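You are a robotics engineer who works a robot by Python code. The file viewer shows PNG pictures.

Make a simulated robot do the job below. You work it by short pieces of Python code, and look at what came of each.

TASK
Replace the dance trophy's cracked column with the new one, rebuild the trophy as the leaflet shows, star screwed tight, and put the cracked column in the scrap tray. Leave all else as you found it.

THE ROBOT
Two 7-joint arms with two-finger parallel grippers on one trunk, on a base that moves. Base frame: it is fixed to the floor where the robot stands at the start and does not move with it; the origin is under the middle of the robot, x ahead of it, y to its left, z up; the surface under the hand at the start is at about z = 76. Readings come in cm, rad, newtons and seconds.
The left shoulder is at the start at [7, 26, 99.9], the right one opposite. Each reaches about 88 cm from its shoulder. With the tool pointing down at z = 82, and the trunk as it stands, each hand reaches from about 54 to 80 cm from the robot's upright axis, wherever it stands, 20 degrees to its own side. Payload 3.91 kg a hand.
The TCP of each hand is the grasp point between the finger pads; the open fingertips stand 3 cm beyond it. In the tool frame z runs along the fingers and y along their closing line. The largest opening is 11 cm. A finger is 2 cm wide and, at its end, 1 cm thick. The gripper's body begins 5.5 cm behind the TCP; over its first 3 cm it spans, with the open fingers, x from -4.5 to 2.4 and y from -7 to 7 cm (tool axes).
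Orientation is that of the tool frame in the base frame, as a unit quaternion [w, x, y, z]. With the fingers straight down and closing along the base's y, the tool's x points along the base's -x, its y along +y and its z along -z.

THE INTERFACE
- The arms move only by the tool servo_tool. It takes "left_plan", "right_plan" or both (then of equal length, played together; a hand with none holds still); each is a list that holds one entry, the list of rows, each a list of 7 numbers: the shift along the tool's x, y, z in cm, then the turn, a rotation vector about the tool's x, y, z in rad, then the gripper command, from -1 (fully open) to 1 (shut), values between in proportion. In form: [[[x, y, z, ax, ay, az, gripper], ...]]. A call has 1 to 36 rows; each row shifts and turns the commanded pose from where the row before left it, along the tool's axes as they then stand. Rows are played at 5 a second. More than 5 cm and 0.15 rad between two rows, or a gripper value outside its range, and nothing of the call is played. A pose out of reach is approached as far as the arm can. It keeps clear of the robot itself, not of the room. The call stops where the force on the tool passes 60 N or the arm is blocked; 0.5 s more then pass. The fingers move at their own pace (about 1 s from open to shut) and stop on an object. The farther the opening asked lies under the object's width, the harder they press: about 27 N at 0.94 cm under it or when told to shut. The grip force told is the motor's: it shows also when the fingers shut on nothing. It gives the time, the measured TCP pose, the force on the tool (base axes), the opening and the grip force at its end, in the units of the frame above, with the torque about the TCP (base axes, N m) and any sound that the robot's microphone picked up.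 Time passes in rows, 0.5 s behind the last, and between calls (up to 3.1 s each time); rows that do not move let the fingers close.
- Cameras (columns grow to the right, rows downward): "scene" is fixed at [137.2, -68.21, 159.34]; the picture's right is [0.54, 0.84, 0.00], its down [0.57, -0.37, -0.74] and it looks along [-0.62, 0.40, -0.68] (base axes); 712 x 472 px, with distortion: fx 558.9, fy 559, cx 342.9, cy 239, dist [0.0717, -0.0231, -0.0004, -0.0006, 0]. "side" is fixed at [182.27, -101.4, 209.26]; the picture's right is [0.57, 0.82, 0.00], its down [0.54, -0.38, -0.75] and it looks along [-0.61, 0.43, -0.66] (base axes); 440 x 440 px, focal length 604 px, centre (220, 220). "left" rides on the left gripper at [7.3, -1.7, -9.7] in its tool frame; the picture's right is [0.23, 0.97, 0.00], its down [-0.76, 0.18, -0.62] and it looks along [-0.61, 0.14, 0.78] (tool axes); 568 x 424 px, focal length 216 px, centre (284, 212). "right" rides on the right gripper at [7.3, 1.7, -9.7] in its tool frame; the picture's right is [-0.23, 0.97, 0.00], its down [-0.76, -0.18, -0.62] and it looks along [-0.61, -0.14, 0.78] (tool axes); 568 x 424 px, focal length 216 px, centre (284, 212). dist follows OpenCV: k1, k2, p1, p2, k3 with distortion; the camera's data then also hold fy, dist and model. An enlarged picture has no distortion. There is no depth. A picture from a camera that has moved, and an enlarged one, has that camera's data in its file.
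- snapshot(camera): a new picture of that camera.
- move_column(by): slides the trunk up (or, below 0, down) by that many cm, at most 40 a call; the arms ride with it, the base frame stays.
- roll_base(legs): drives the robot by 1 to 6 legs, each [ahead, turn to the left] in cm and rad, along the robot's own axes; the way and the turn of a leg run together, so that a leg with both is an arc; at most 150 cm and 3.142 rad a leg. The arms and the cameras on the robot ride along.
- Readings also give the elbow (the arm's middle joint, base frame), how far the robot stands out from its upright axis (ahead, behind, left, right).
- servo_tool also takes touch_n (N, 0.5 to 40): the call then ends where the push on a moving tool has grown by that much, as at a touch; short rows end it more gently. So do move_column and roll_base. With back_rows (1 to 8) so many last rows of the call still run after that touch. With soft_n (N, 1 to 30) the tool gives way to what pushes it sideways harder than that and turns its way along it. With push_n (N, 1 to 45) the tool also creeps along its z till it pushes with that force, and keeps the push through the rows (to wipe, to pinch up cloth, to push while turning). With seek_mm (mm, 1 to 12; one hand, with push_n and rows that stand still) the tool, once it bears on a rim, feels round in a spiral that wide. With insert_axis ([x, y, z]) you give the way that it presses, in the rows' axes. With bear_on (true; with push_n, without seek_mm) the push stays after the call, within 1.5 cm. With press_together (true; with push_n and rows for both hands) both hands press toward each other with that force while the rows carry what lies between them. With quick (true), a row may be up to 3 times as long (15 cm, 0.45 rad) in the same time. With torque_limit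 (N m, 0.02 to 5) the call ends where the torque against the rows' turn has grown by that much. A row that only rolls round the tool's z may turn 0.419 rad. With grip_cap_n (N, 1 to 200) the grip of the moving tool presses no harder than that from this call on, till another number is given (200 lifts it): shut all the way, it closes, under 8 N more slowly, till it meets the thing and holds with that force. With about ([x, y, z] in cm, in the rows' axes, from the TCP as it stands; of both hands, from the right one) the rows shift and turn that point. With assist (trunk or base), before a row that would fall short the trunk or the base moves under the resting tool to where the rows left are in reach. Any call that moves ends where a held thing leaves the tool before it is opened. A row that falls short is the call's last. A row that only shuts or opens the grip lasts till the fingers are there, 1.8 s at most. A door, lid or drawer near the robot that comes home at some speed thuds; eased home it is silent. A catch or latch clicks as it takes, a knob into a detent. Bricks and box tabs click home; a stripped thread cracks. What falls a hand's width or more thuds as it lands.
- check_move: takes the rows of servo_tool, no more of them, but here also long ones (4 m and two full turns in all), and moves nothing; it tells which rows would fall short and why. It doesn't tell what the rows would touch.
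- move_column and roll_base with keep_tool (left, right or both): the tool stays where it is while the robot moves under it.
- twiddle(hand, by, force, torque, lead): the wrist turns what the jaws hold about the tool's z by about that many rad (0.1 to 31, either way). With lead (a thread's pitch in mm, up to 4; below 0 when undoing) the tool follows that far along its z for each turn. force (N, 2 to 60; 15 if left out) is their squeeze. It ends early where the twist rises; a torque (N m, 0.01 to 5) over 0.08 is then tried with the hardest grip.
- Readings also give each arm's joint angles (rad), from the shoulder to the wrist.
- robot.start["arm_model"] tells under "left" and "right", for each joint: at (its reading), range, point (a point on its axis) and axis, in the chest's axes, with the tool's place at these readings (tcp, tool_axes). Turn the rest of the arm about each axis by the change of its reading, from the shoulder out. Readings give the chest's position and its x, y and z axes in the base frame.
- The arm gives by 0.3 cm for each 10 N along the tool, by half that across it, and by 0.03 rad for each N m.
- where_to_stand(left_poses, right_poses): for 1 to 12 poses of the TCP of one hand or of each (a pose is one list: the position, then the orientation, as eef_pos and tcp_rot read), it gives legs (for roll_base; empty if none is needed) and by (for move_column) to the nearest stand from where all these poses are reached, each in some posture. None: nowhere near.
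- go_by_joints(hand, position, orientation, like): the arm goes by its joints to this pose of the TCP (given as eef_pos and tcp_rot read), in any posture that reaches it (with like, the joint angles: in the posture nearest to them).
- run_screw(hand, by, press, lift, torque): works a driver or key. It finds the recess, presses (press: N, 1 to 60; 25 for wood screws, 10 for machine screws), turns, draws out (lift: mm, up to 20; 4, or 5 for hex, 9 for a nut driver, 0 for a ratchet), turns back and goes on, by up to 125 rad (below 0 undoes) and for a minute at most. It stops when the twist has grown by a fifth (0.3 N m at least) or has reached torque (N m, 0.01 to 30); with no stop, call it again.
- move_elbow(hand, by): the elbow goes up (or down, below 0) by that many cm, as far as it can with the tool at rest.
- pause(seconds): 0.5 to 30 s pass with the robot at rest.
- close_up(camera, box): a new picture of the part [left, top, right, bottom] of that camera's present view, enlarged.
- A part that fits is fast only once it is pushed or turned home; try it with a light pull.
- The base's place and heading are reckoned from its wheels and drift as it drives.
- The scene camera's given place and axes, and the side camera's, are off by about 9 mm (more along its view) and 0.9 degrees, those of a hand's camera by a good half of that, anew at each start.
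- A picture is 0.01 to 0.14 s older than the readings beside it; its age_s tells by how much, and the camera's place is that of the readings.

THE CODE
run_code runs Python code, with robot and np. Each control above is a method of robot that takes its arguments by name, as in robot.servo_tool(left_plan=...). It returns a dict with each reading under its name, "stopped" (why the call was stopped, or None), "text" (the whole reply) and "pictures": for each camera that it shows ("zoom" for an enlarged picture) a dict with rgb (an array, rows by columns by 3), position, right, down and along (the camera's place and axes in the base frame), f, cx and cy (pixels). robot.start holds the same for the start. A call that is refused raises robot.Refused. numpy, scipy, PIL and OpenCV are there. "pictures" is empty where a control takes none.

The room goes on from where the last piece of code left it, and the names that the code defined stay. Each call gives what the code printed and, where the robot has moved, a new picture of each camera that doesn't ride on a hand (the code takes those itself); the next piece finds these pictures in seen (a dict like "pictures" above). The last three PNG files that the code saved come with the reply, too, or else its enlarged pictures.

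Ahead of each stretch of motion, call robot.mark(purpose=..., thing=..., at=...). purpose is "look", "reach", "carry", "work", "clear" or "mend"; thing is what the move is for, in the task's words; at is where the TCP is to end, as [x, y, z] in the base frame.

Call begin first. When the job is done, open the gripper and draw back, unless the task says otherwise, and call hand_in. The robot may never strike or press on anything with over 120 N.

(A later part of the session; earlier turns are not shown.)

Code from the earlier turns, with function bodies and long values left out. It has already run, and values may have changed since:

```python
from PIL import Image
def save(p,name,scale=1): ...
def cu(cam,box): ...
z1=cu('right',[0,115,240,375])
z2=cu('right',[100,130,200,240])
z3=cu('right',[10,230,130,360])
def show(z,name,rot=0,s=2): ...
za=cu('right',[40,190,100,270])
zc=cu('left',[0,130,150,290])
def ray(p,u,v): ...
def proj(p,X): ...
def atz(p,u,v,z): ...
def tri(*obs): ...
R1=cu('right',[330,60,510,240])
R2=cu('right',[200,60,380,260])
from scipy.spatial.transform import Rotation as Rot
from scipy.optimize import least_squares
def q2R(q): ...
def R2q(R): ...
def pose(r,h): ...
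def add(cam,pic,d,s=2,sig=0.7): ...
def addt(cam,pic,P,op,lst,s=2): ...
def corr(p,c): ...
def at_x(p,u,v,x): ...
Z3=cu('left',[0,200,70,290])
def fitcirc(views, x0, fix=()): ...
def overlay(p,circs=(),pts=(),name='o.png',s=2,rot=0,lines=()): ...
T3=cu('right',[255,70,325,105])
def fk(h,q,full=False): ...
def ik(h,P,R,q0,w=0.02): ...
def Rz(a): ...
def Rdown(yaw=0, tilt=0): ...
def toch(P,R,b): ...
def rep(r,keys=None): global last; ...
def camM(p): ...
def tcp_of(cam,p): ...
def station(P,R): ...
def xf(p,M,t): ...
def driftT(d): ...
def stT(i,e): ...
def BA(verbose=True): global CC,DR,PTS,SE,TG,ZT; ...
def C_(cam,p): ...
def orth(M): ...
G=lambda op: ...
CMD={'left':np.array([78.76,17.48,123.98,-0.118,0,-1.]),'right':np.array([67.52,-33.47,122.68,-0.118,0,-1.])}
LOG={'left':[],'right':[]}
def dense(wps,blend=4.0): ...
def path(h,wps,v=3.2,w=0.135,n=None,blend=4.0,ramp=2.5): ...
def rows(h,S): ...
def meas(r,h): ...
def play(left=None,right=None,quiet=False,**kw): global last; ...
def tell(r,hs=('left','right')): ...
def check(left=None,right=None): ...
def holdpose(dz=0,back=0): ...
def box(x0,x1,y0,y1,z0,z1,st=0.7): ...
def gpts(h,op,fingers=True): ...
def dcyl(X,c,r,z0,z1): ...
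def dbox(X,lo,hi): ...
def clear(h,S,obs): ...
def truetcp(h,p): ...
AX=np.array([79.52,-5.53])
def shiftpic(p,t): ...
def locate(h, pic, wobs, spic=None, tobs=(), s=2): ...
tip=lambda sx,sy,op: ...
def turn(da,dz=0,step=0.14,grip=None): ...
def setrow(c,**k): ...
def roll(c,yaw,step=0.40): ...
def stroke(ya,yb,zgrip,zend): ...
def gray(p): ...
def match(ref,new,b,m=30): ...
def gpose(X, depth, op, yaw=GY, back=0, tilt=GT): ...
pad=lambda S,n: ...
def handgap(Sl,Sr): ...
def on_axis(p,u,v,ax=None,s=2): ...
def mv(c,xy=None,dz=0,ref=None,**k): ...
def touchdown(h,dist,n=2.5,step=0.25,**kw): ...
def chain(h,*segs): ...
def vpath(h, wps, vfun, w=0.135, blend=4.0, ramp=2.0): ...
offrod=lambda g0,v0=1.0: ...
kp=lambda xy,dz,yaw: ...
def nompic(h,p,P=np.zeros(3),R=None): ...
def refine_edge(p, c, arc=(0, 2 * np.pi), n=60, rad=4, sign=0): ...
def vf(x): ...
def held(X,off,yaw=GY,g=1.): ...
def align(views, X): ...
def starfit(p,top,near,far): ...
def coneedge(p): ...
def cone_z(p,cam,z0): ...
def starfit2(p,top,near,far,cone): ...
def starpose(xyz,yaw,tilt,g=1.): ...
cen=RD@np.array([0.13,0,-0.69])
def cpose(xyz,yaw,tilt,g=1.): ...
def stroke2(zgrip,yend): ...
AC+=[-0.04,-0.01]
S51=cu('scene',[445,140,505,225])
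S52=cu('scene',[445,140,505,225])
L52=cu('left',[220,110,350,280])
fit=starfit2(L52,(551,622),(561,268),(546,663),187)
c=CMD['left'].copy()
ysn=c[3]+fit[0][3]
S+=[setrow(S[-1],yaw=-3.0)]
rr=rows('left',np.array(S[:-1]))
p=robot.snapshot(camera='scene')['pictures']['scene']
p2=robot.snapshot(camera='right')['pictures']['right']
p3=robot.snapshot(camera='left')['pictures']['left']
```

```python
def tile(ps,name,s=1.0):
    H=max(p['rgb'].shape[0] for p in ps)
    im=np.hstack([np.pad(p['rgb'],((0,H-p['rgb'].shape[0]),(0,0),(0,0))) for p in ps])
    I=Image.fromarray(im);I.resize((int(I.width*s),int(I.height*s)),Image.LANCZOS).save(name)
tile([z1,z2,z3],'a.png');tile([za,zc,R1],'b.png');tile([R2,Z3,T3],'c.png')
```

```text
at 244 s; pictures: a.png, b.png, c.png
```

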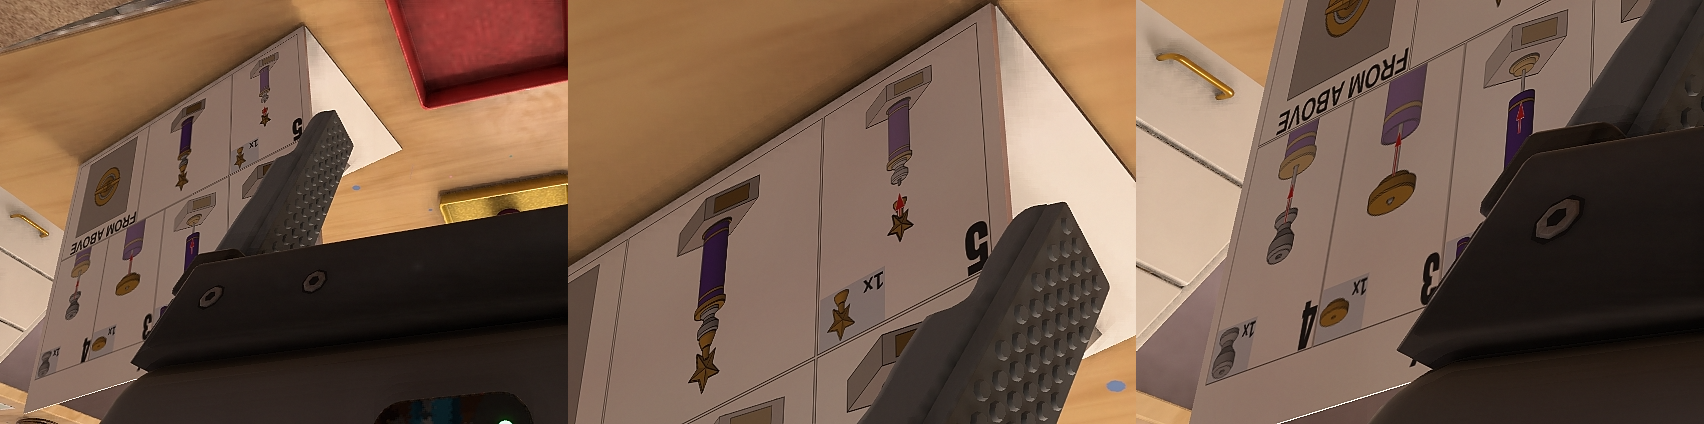

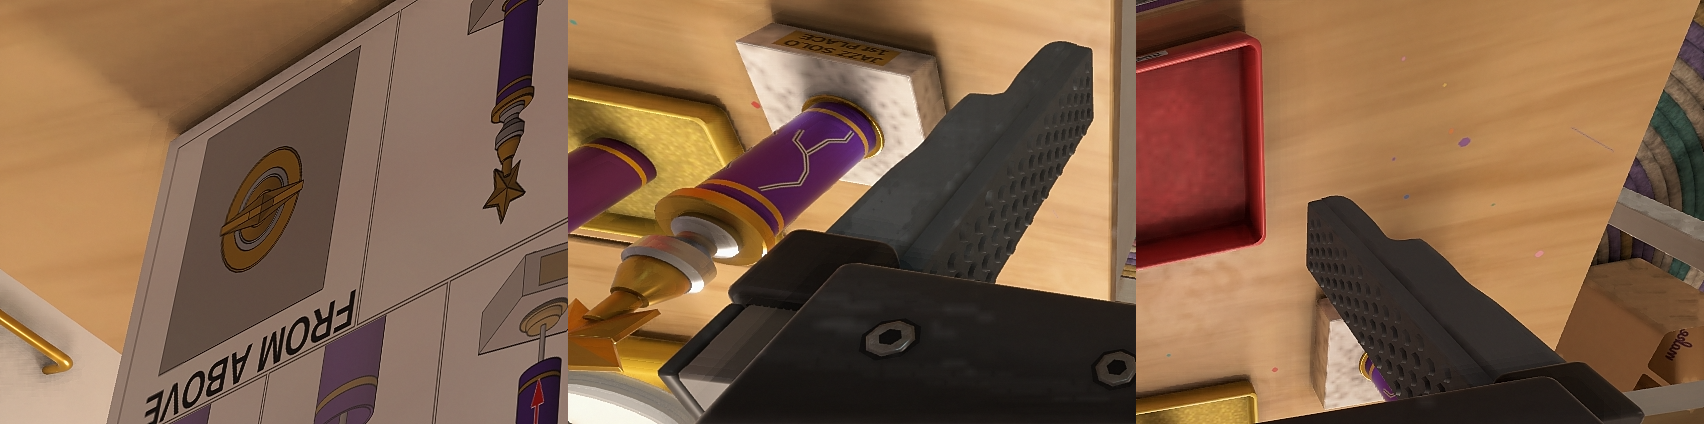

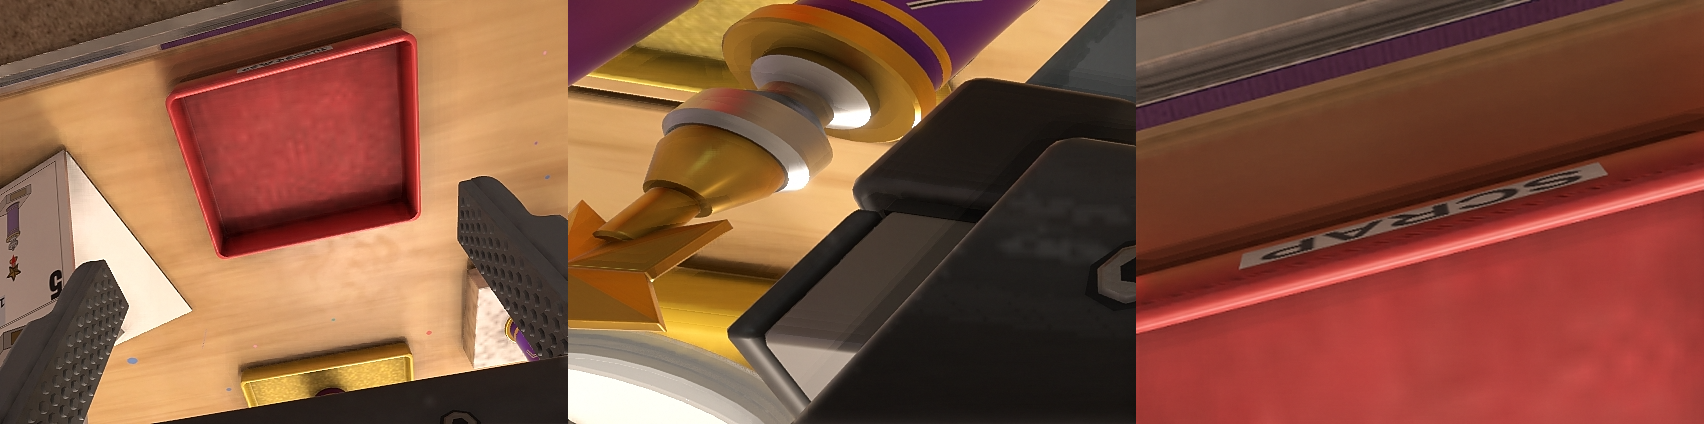

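```python
np.set_printoptions(precision=3,suppress=True,linewidth=200)
print(np.array(LOG['left'][-16:]))
c=CMD['left'].copy()
S=[setrow(c,yaw=c[3]+d_) for d_ in (0.12,0.26,0.42,0.6,0.85)]
S+=roll(S[-1],0.13,0.4)
S=np.array(S);S[:,2]+=0.1*(S[:,3]-c[3])/2/np.pi
print(S)
print(robot.check_move(left_plan=rows('left',S))['text'])
for n,q in (('52',S52),('51',S51)):
    print(n,(cone_z(q,'scene',95.3)-95.259)/0.1)
```

```text
[[-0.029  0.006 -0.294  0.002  0.002]
 [ 0.217  0.151  0.166  0.004  0.008]
 [ 0.134  0.093 -0.073  0.007 -0.004]
 [ 0.125  0.048  0.562  0.006  0.001]
 [ 0.121  0.082 -0.269  0.002  0.   ]
 [ 0.17   0.07  -0.04   0.002  0.002]
 [ 0.17   0.06  -0.01   0.002  0.002]
 [ 0.06   0.13  -0.15   0.005  0.   ]
 [ 0.11   0.1    0.07   0.008  0.003]
 [ 0.2    0.04  -0.01   0.002  0.002]
 [ 0.13  -0.02   0.07   0.001 -0.003]
 [ 0.15   0.03  -0.02   0.007 -0.004]
 [ 0.1    0.03  -0.03   0.008 -0.001]
 [ 0.05   0.03  -0.09   0.011  0.002]
 [ 0.27   0.03   0.01   0.016 -0.003]
 [ 0.26   0.     0.     1.866 -0.005]]
[[ 79.4    -5.63  100.452  -3.323   0.      1.   ]
 [ 79.4    -5.63  100.454  -3.183   0.      1.   ]
 [ 79.4    -5.63  100.457  -3.023   0.      1.   ]
 [ 79.4    -5.63  100.46   -2.843   0.      1.   ]
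 [ 79.4    -5.63  100.464  -2.593   0.      1.   ]
 [ 79.4    -5.63  100.47   -2.204   0.      1.   ]
 [ 79.4    -5.63  100.476  -1.815   0.      1.   ]
 [ 79.4    -5.63  100.482  -1.426   0.      1.   ]
 [ 79.4    -5.63  100.488  -1.037   0.      1.   ]
 [ 79.4    -5.63  100.494  -0.648   0.      1.   ]
 [ 79.4    -5.63  100.501  -0.259   0.      1.   ]
 [ 79.4    -5.63  100.507   0.13    0.      1.   ]]
every row is in reach
52 -0.22590617432157956
51 -0.20638371508383102
at 244 s; pictures: scene, side
```

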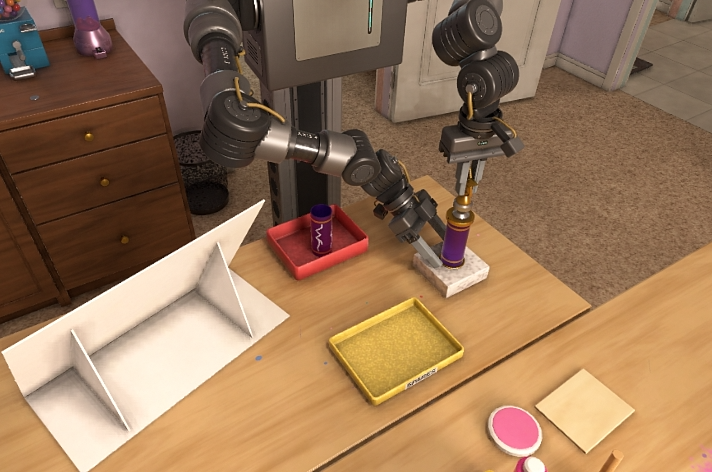

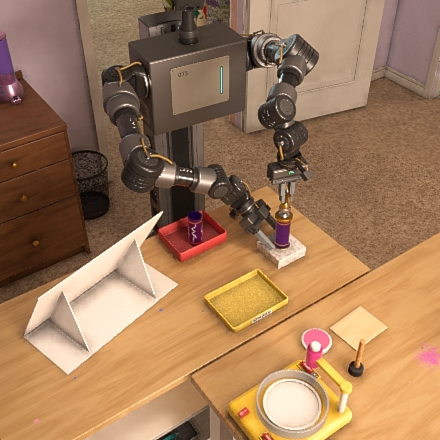

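```python
robot.mark(purpose='mend',thing='star (unscrew it to restart its thread so that it ends facing front)',at=[79.5,-5.55,100.85])
CMD['left'][0]=79.46
r=play(left=S)
def whole(y0,y1,zgrip,ygrip=None):
    # open, roll back to y0, shut, roll to y1 following the pitch
    c=setrow(CMD['left'],g=G(7.2));S=[c]
    B=roll(c,y0,0.405);B[-1][5]=G(5.5)
    if abs(c[2]-zgrip)>0.005 or np.linalg.norm(c[:2]-AC)>0.005:
        c=setrow(c,x=AC[0],y=AC[1],z=zgrip);S.append(c);B=roll(c,y0,0.405);B[-1][5]=G(5.5)
    S+=B
    c=setrow(S[-1],g=1.);S.append(c)
    F=np.array(roll(c,y1,0.40))
    return np.vstack([S,F])
Sa=cu('scene',[445,140,505,225]);print((cone_z(Sa,'scene',95.3)-95.259)/0.1)
La=cu('left',[220,110,350,280]);show(Sa,'a.png',0,1);show(La,'b.png',0,2)
```

```text
t 247.1 stopped None chest z 116.87 ["left joints allow a turn about the tool's z of: [6.283, -0.175]"]
  left at [ 79.65   -5.62  100.5     0.13    0.004] err [ 0.25   0.01  -0.007] [0. 4.] F [-1.0, 1.5, -0.3] T [-0.03, -0.01, -0.07] op 1.31 27.0 q [ 1.922 -0.155 -2.065  0.922 -1.351  0.6    2.876]
0.18806381738045275
at 247 s; pictures: scene, side, a.png, b.png
```

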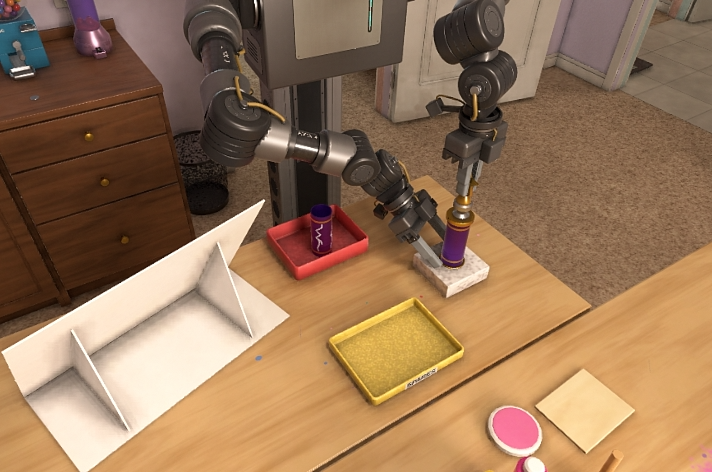

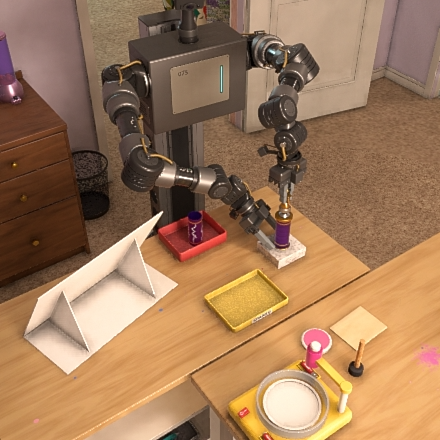

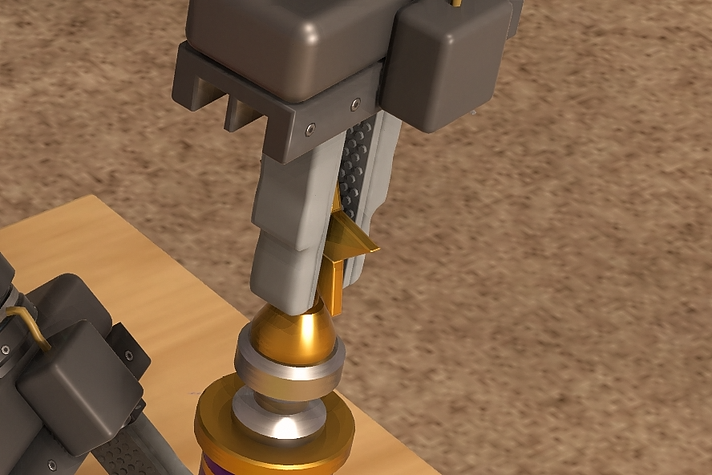

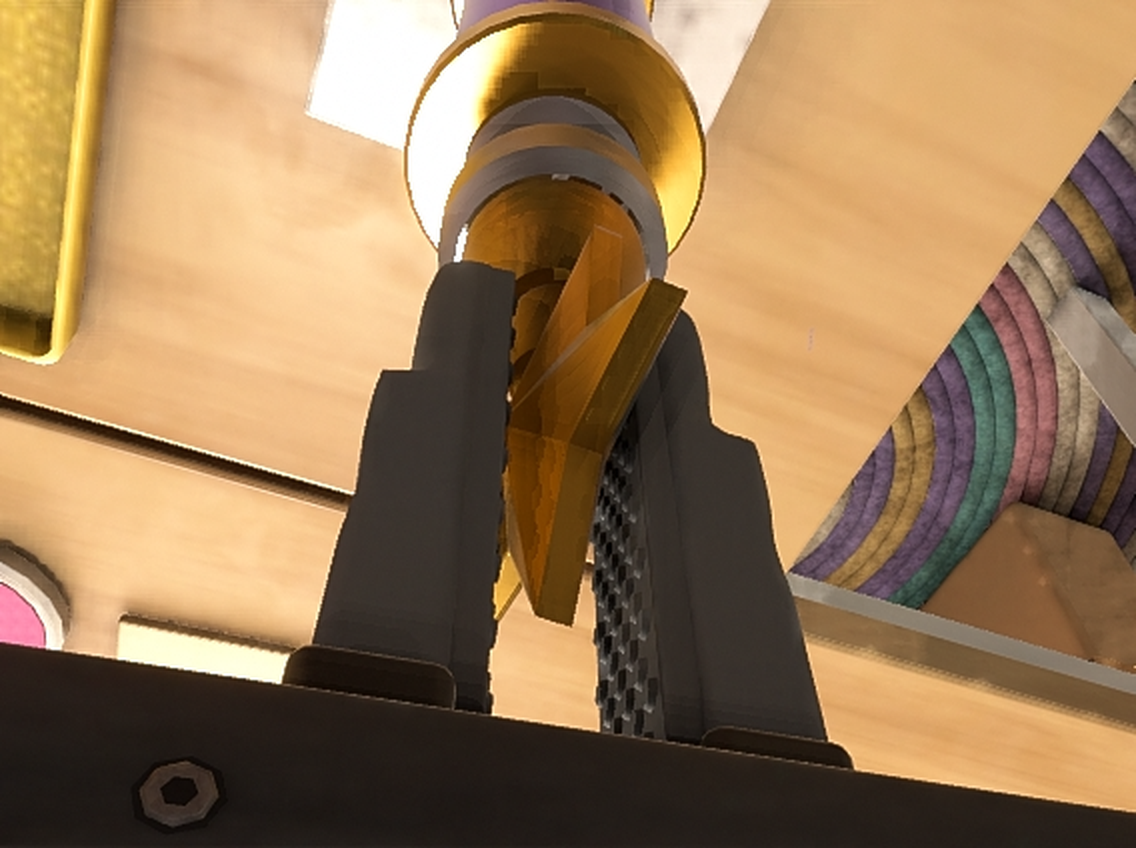

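```python
CMD['left'][0]+=0.08;CMD['left'][1]-=0.02
def whole(y0,y1,zgrip):
    c=setrow(CMD['left'],g=G(7.2));S=[c]
    # first row of the way back also carries the small shift
    c=setrow(c,x=AC[0],y=AC[1],z=zgrip,yaw=c[3]+np.sign(y0-c[3])*0.13);S.append(c)
    B=roll(c,y0,0.415);B[-1][5]=G(5.5);S+=B
    c=setrow(S[-1],g=1.);S.append(c)
    return np.vstack([S,roll(c,y1,0.40)])
S=whole(-6.15,0.13,100.56);print(len(S))
t=robot.check_move(left_plan=rows('left',S))['text'];print(t)
if 'every row is in reach' in t:
    r=play(left=S)
    Sa=cu('scene',[445,140,505,225]);print((cone_z(Sa,'scene',95.4)-95.259)/0.1)
    La=cu('left',[220,110,350,280]);tile([Sa,La],'a.png')
```

```text
34
every row is in reach
t 255.8 stopped None chest z 116.63 ["left joints allow a turn about the tool's z of: [6.283, -0.175]"]
  left at [ 79.45   -5.5   100.62    0.136   0.002] err [0.05 0.13 0.06] [6. 2.] F [3.9, -4.6, 1.4] T [0.03, 0.02, -0.03] op 1.34 27.4 q [ 1.93  -0.148 -2.051  0.934 -1.36   0.597  2.882]
1.2793054188233555
at 256 s; pictures: scene, side, a.png
```

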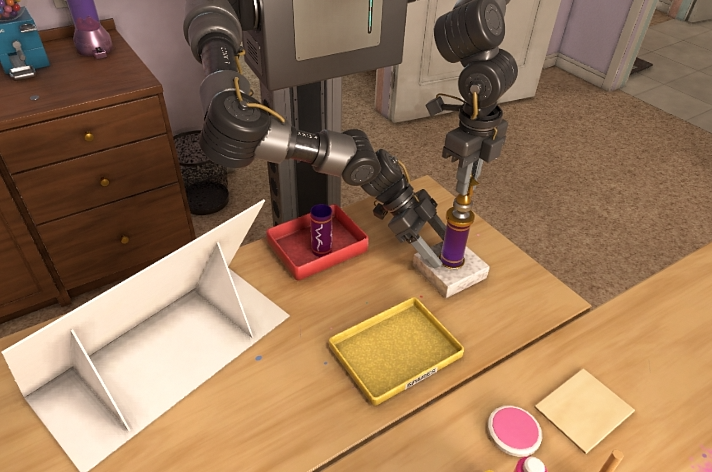

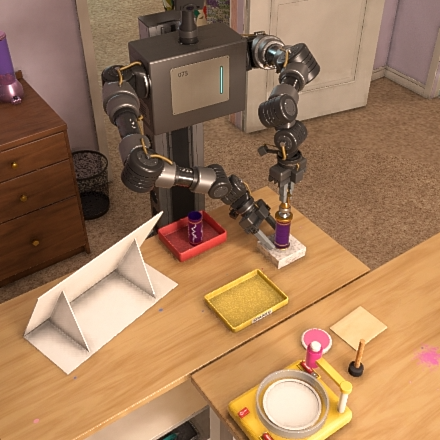

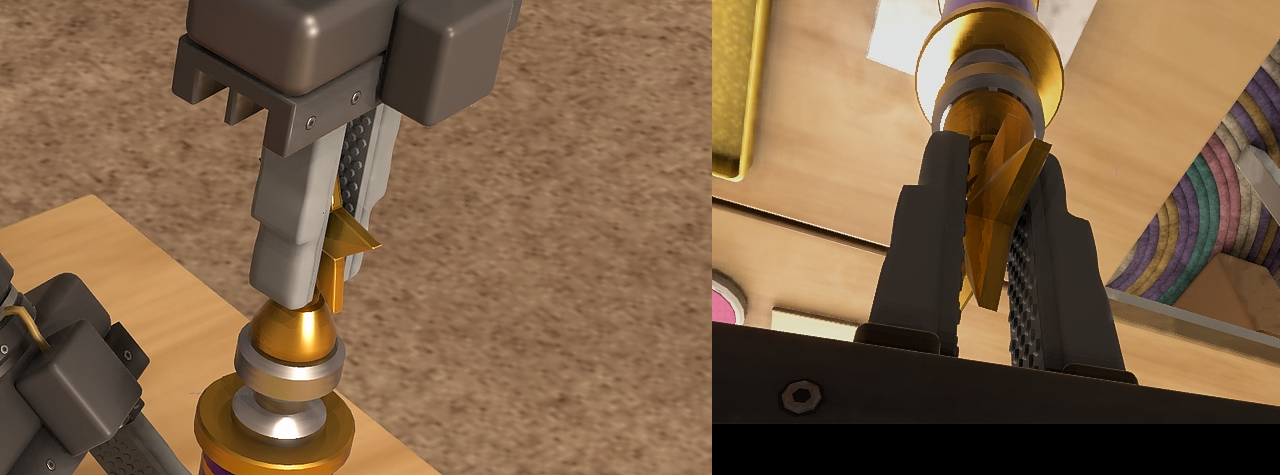

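```python
CMD['left'][0]-=0.06;CMD['left'][1]+=0.045
for zg in (100.62,100.72):
    S=whole(-6.15,0.13,zg)
    r=play(left=S)
    Sa=cu('scene',[445,140,505,225]);m=(cone_z(Sa,'scene',zg-5.15)-95.259)/0.1;print(m)
    if r['stopped'] or np.linalg.norm(r['left_wrist_force'])>12 or r['left_opening']>1.6: break
La=cu('left',[220,110,350,280]);tile([Sa,La],'a.png')
```

```text
t 265.4 stopped None chest z 116.54 ["left joints allow a turn about the tool's z of: [6.283, -0.175]"]
  left at [ 79.44   -5.51  100.65    0.136   0.   ] err [0.04 0.12 0.03] [6. 0.] F [-0.4, 0.3, 4.4] T [-0.02, 0.11, -0.02] op 1.34 26.8 q [ 1.927 -0.155 -2.051  0.915 -1.368  0.602  2.868]
2.25731085622229
t 274.5 stopped None chest z 116.76 ["left joints allow a turn about the tool's z of: [6.283, -0.175]"]
  left at [ 79.44   -5.43  100.78    0.138   0.006] err [0.04 0.2  0.06] [8. 6.] F [-1.3, -1.2, 1.5] T [0.02, 0.11, -0.02] op 1.34 27.0 q [ 1.916 -0.148 -2.016  0.915 -1.395  0.564  2.862]
3.279387009400665
at 275 s; pictures: scene, side, a.png
```

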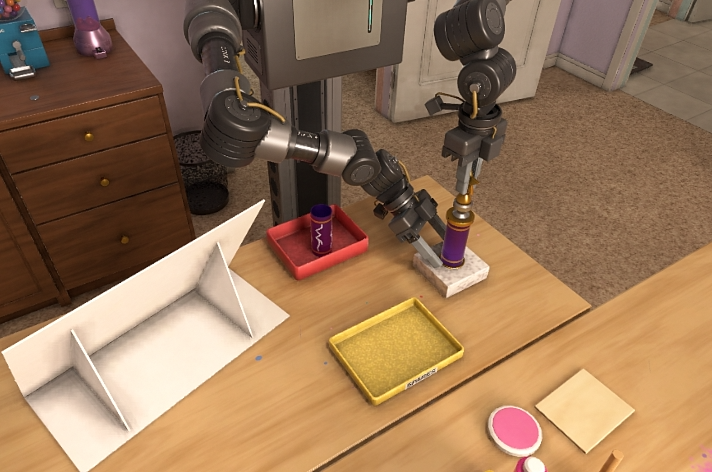

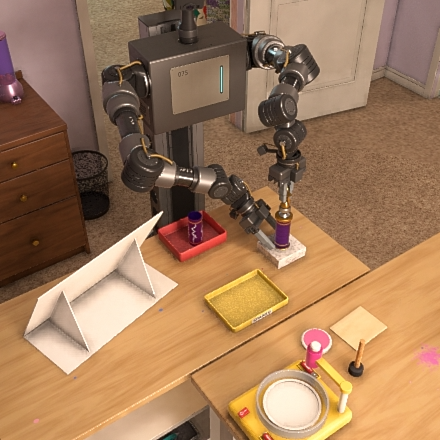

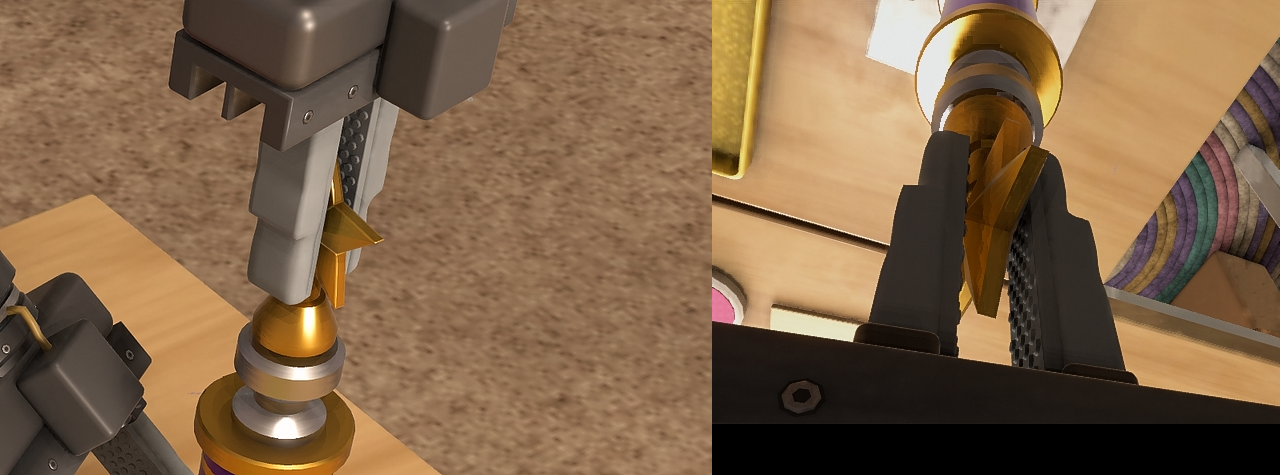

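```python
S=whole(-6.15,-1.30,100.80)
c=S[-1]
S=np.vstack([S,setrow(c,z=c[2]+0.2),setrow(c,z=c[2]+0.42),setrow(c,z=c[2]+0.42),setrow(c,z=c[2]+0.42)]);print(len(S))
r=play(left=S)
Sa=cu('scene',[445,140,505,225]);m=(cone_z(Sa,'scene',95.95)-95.259)/0.1;print(m)
La=cu('left',[220,110,350,280]);show(Sa,'a.png',0,1.5);show(La,'b.png',0,2)
```

```text
35
t 283.3 stopped None chest z 116.43 ["left joints allow a turn about the tool's z of: [4.887, -1.571]"]
  left at [ 79.61   -5.49  101.3    -1.299  -0.002] err [0.21 0.14 0.08] [ 1. -2.] F [0.1, 0.2, -1.2] T [-0.02, 0.0, -0.01] op 1.34 27.9 q [ 1.976 -0.157 -2.138  0.976 -1.269  0.677  1.508]
7.015848743935322
at 283 s; pictures: scene, side, a.png, b.png
```

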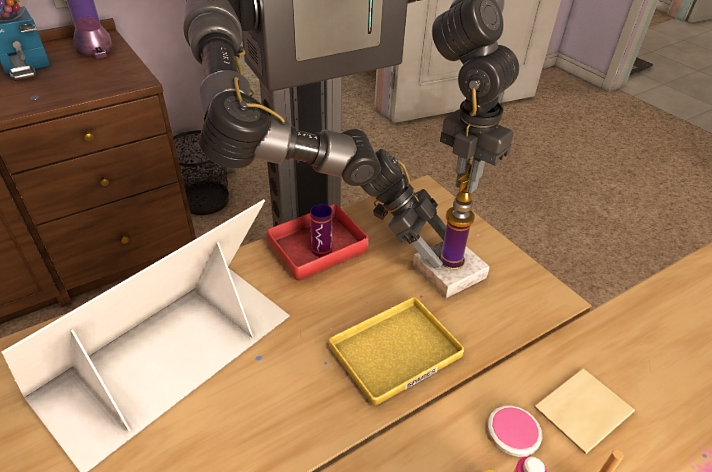

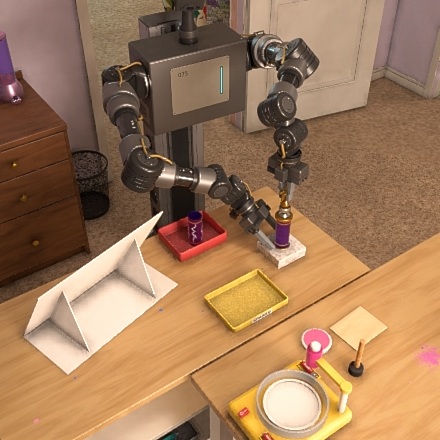

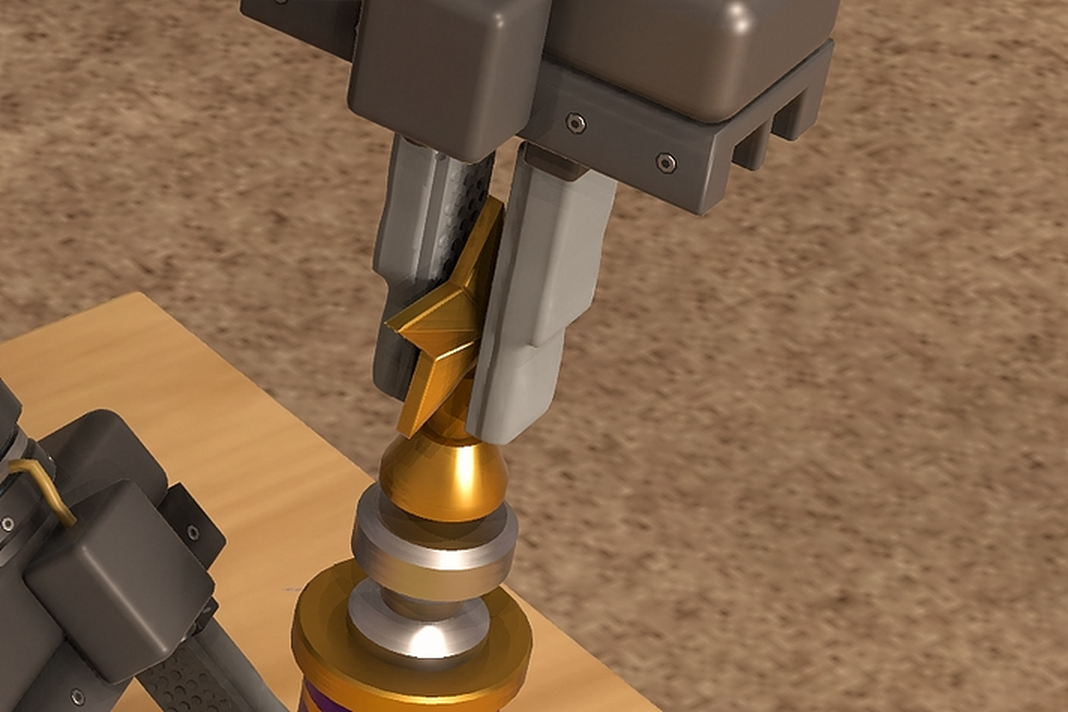

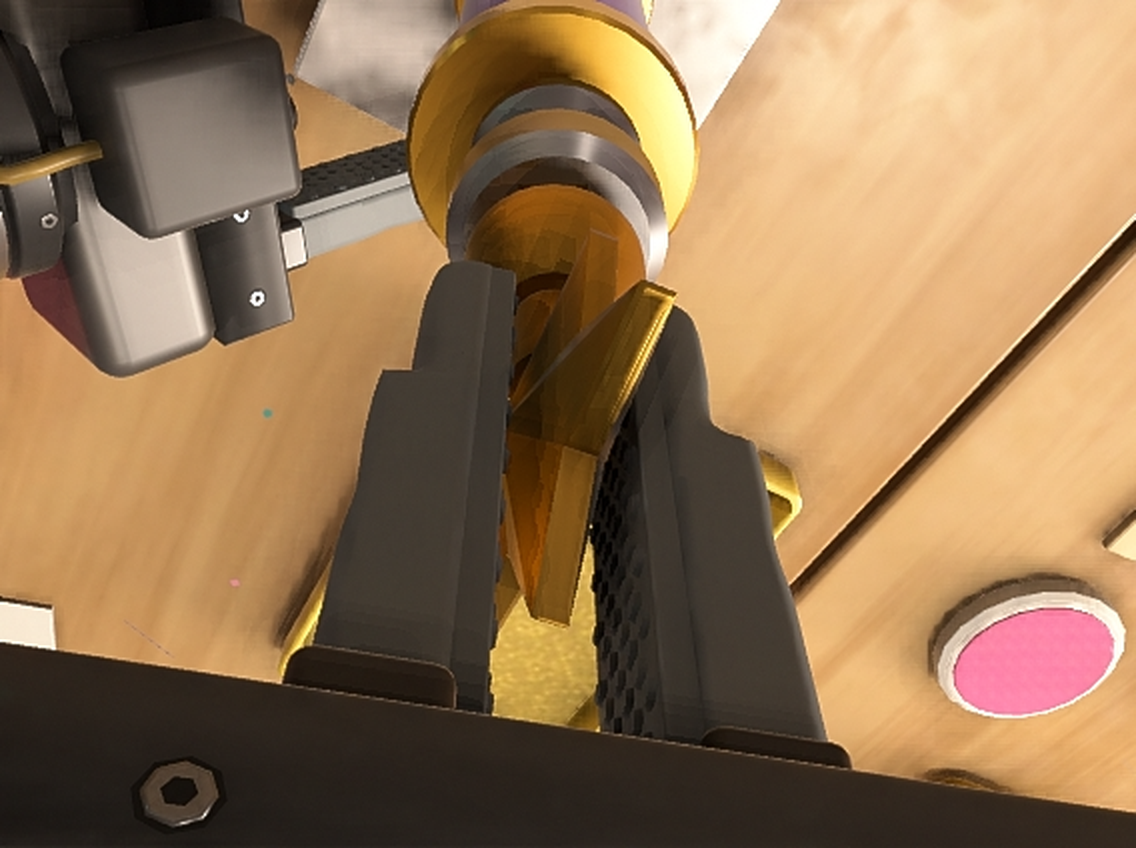

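```python
L55=La;S55=Sa
def starfit3(p,top,near,low,cone):
    q=nompic('left',p,R=Rdown(0,0))
    def f(x):
        M=Rot.from_rotvec([0,x[4],0]).as_matrix()@Rz(x[3]);c=x[:3]
        P=[c+M@[0,0,3.0],c+M@[-2.83,0,0.94],c+M@[-1.76,0,-2.43]]
        r=list(np.concatenate([proj(q,X)*2-uv for X,uv in zip(P,(top,near,low))]))
        t=np.linspace(0,2*np.pi,200);C=c+np.c_[1.46*np.cos(t),1.46*np.sin(t),np.full(200,-4.56)]@M.T
        r.append(proj(q,C)[:,1].min()*2-cone);return r
    s=least_squares(f,[0,0,-0.7,0,0]);x=s.x
    return np.round(x,3).tolist(),'foot x',round(x[0]-4.56*np.sin(x[4]),3),s.fun.round(1)
print(starfit2(La,(552,623),(660,287),(488,630),184))
print(starfit3(La,(552,623),(660,287),(603,233),184))
im=Image.fromarray(La['rgb']).crop((215,80,365,330)).resize((750,1250),Image.LANCZOS);im.save('a.png')
```

```text
([0.27, 0.143, -1.126, -0.137, 0.032], 'foot x', np.float64(0.124), array([ 5.6, -8.3, -3. ,  6. , -3.3,  8.5, -6.3]))
([0.031, 0.001, -0.631, -0.158, -0.006], 'foot x', np.float64(0.059), array([-0.5,  0.1, -0.8, -0.8,  1.7,  1.7, -0.9]))
at 283 s; pictures: a.png
```

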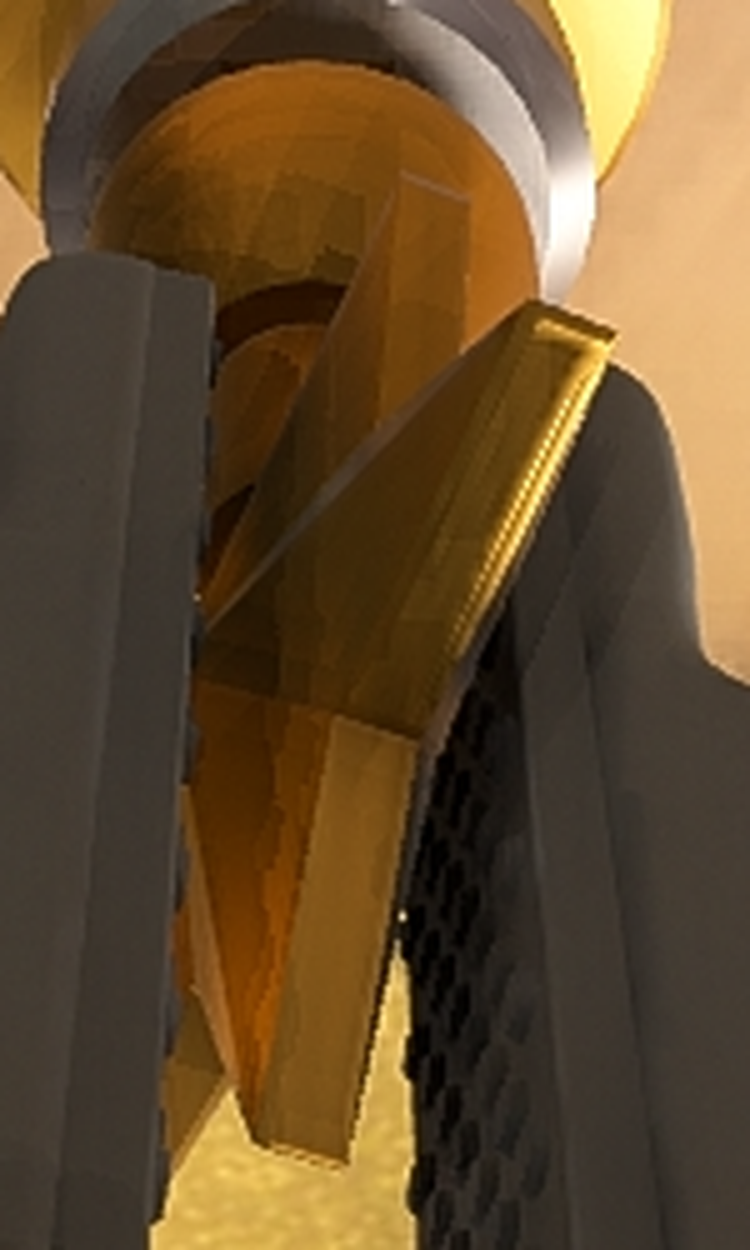

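```python
robot.mark(purpose='mend',thing='star (restart its thread a quarter turn further on)',at=[79.5,-5.55,100.85])
c=CMD['left'].copy()
S=roll(c,-2.81,0.39)
c=S[-1]
S+=[setrow(c,z=z) for z in (101.06,100.93,100.83,100.83,100.83)]
r=play(left=np.array(S),touch_n=10)
Sa=cu('scene',[445,140,505,225]);m=(cone_z(Sa,'scene',95.68)-95.259)/0.1;print(m)
La=cu('left',[220,110,350,280]);show(Sa,'a.png',0,1.5);show(La,'b.png',0,2)
```

```text
t 285.3 stopped None chest z 116.42 ["left joints allow a turn about the tool's z of: [3.316, -3.142]"]
  left at [ 79.63   -5.61  100.8    -2.804  -0.006] err [ 0.23  0.02 -0.03] [ 6. -6.] F [4.0, 1.9, 3.1] T [0.03, 0.02, -0.01] op 1.34 27.3 q [ 2.04  -0.171 -2.297  1.072 -1.051  0.775  0.162]
4.018272444595681
at 285 s; pictures: scene, side, a.png, b.png
```

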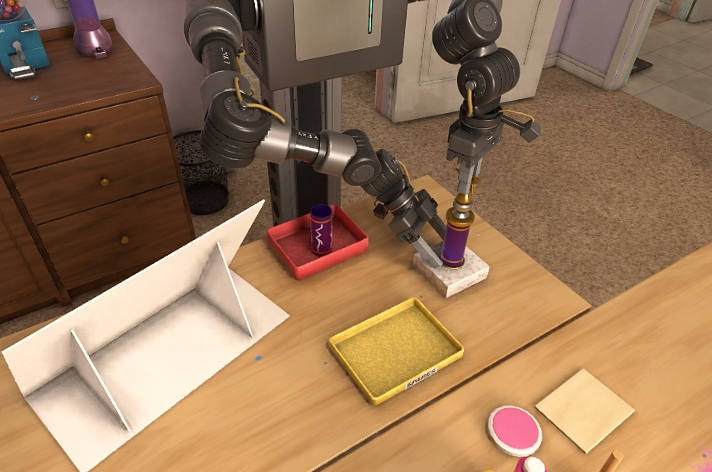

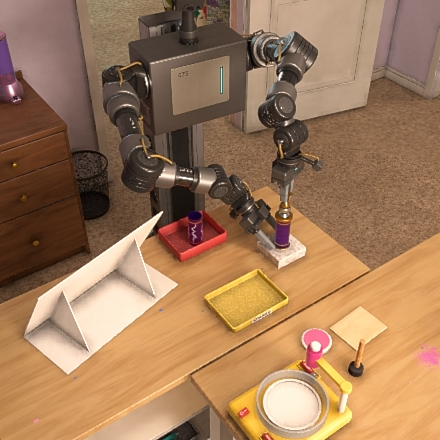

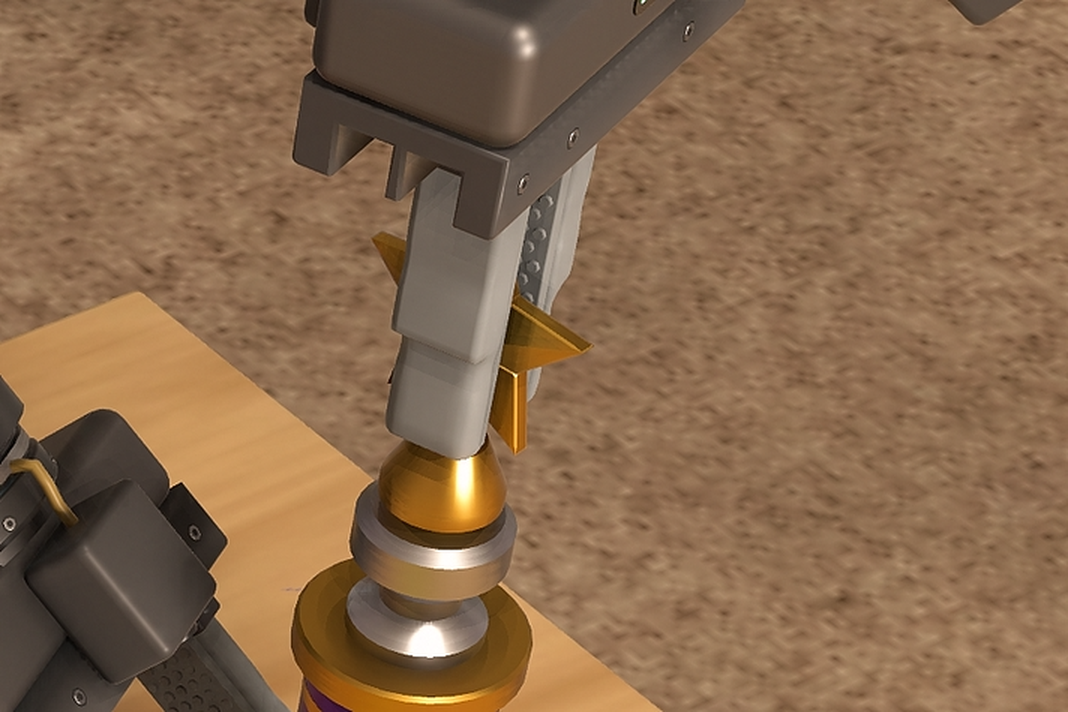

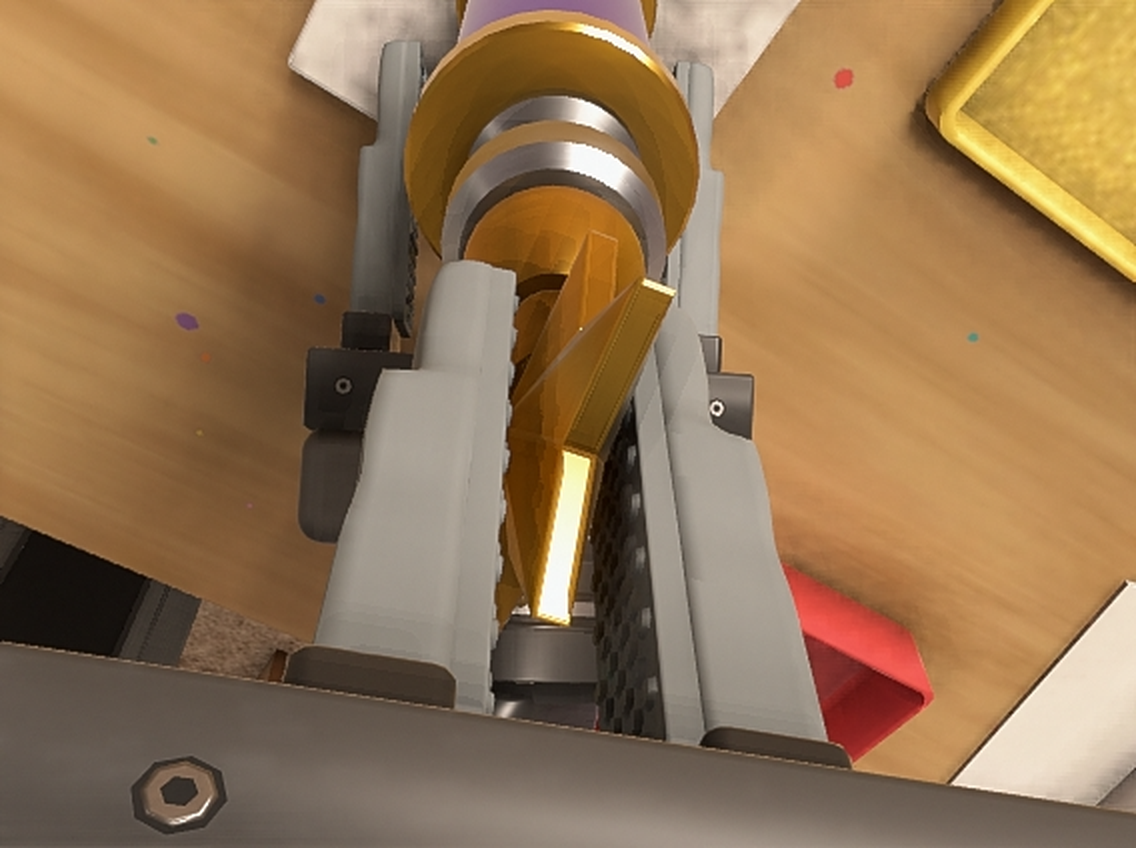

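```python
print(starfit3(La,(552,623),(657,286),(602,234),186))
robot.mark(purpose='mend',thing='star (screw it back on)',at=[79.5,-5.55,100.45])
CMD['left'][0]-=0.04;CMD['left'][1]-=0.02
c=setrow(CMD['left'],x=AC[0],y=AC[1],z=100.78,yaw=-2.91)
S=[c,setrow(c,yaw=-3.05),setrow(c,yaw=-3.2),setrow(c,yaw=-3.38),setrow(c,yaw=-3.6)]
S+=roll(S[-1],-6.13,0.33)
S=np.array(S);S[:,2]+=0.1*(S[:,3]-S[0,3])/2/np.pi*0
r=play(left=S,torque_limit=0.15)
Sa=cu('scene',[445,140,505,225]);m=(cone_z(Sa,'scene',95.62)-95.259)/0.1;print(m)
La=cu('left',[220,110,350,280]);show(Sa,'a.png',0,1.5);show(La,'b.png',0,2)
```

```text
([0.042, 0.003, -0.628, -0.148, -0.011], 'foot x', np.float64(0.091), array([-0.3,  0. , -0.6, -0.6,  1.1,  1.6, -0.9]))
t 288.3 stopped None chest z 116.45 ["left joints allow a turn about the tool's z of: [0.0, -6.283]"]
  left at [ 79.47   -5.55  100.92   -6.127   0.002] err [0.07 0.08 0.14] [3. 2.] F [-1.4, 0.2, -0.1] T [-0.15, -0.02, 0.06] op 1.34 26.9 q [ 2.117 -0.204 -2.496  1.162 -0.733  0.869 -2.946]
3.493044881349192
at 288 s; pictures: scene, side, a.png, b.png
```

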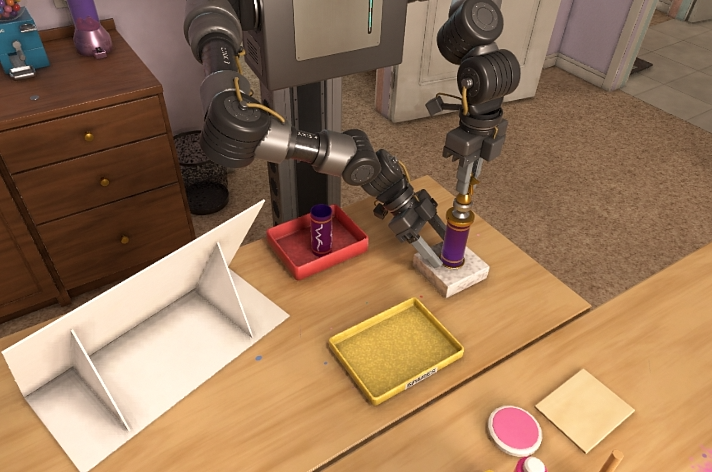

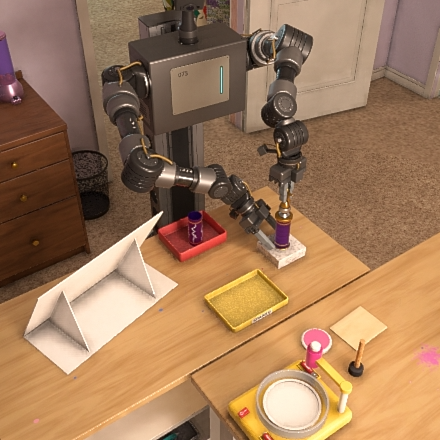

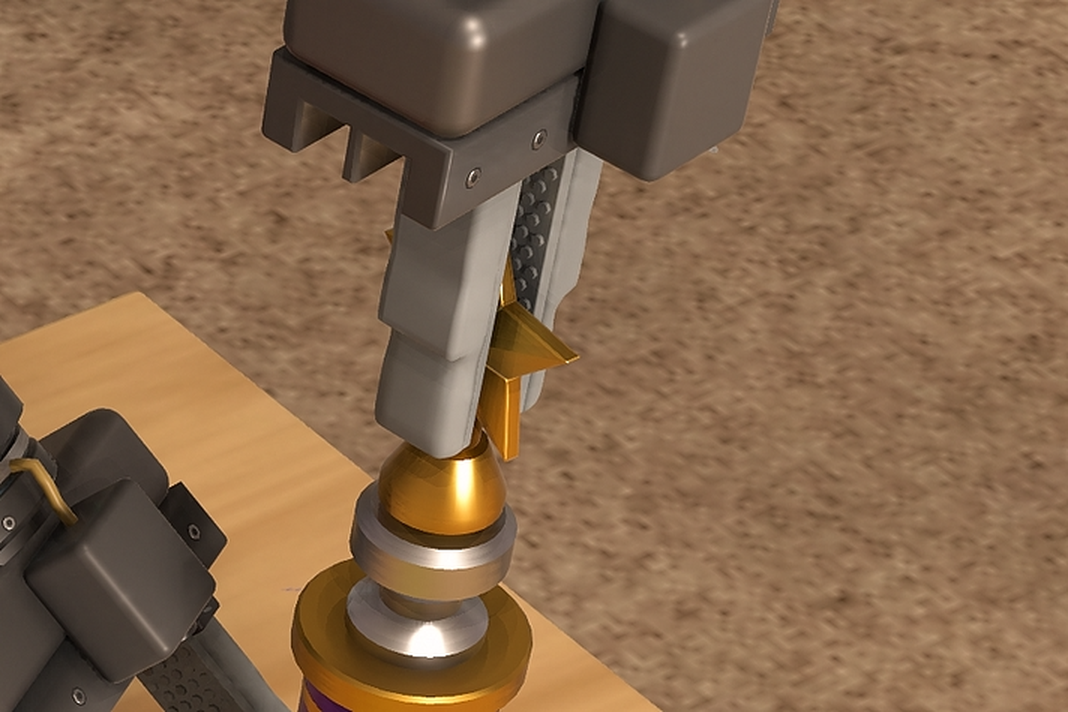

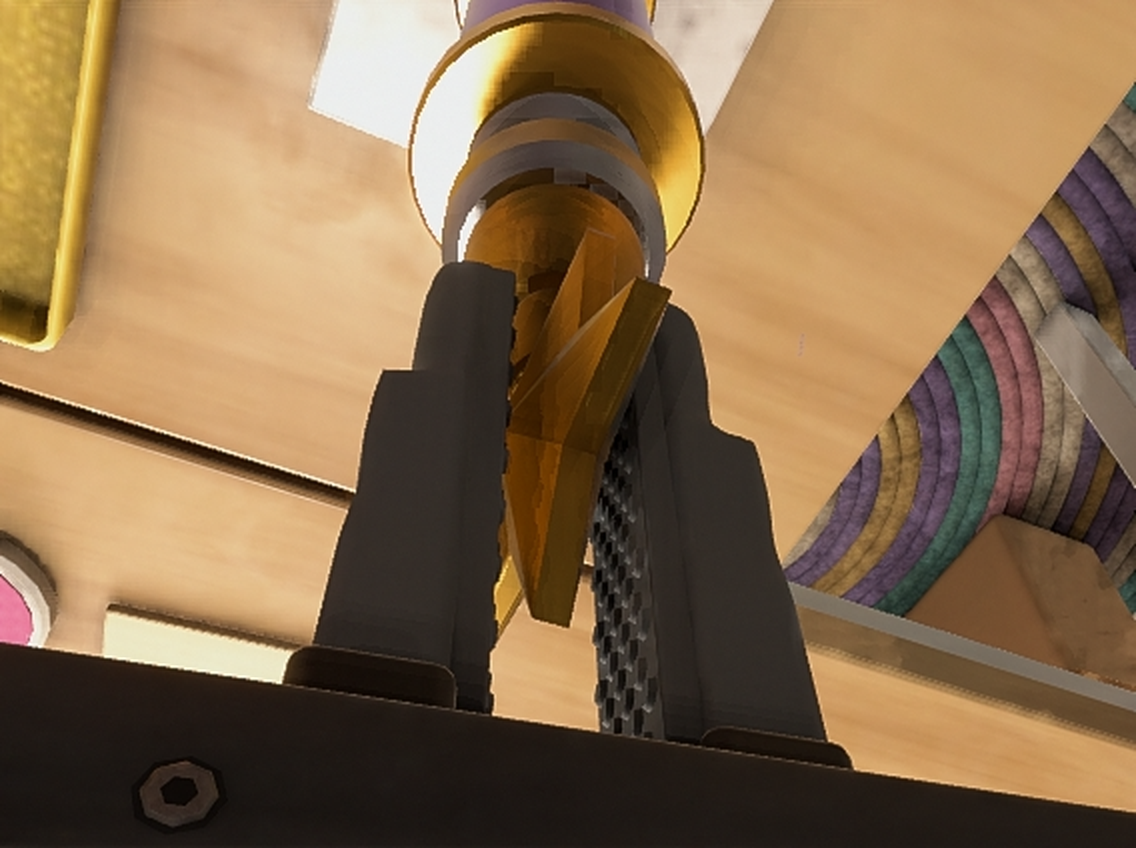

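```python
for zg in (100.72,100.62,100.52):
    S=whole(0.13,-6.14,zg)
    r=play(left=S,torque_limit=0.2)
    Sa=cu('scene',[445,140,505,225]);m=(cone_z(Sa,'scene',zg-5.2)-95.259)/0.1;print(m)
    if r['stopped'] or np.linalg.norm(r['left_wrist_force'])>12 or r['left_opening']>1.6: break
La=cu('left',[220,110,350,280]);show(Sa,'a.png',0,1.5);show(La,'b.png',0,2)
```

```text
t 297.3 stopped None chest z 116.55 ["left joints allow a turn about the tool's z of: [0.0, -6.283]"]
  left at [ 79.57   -5.59  100.71   -6.141   0.004] err [ 0.17  0.04 -0.01] [-1.  4.] F [2.3, 1.3, 0.8] T [0.01, 0.04, 0.02] op 1.34 26.9 q [ 2.112 -0.201 -2.487  1.164 -0.742  0.857 -2.964]
2.5042757291552675
t 306.2 stopped None chest z 116.57 ["left joints allow a turn about the tool's z of: [0.0, -6.283]"]
  left at [ 79.5    -5.6   100.55   -6.141   0.006] err [ 0.1   0.03 -0.07] [-1.  6.] F [-1.5, 2.7, 0.1] T [0.01, -0.01, 0.05] op 1.35 26.6 q [ 2.101 -0.195 -2.459  1.155 -0.789  0.843 -2.993]
1.5238198115179102
t 315.2 stopped None chest z 116.36 ["left joints allow a turn about the tool's z of: [0.0, -6.283]"]
  left at [ 79.6    -5.49  100.43   -6.145   0.004] err [ 0.2   0.14 -0.09] [-5.  4.] F [2.3, -2.1, 0.0] T [-0.13, -0.08, 0.06] op 1.34 27.0 q [ 2.108 -0.194 -2.468  1.162 -0.771  0.846 -2.986]
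0.4962461874660562
at 315 s; pictures: scene, side, a.png, b.png
```

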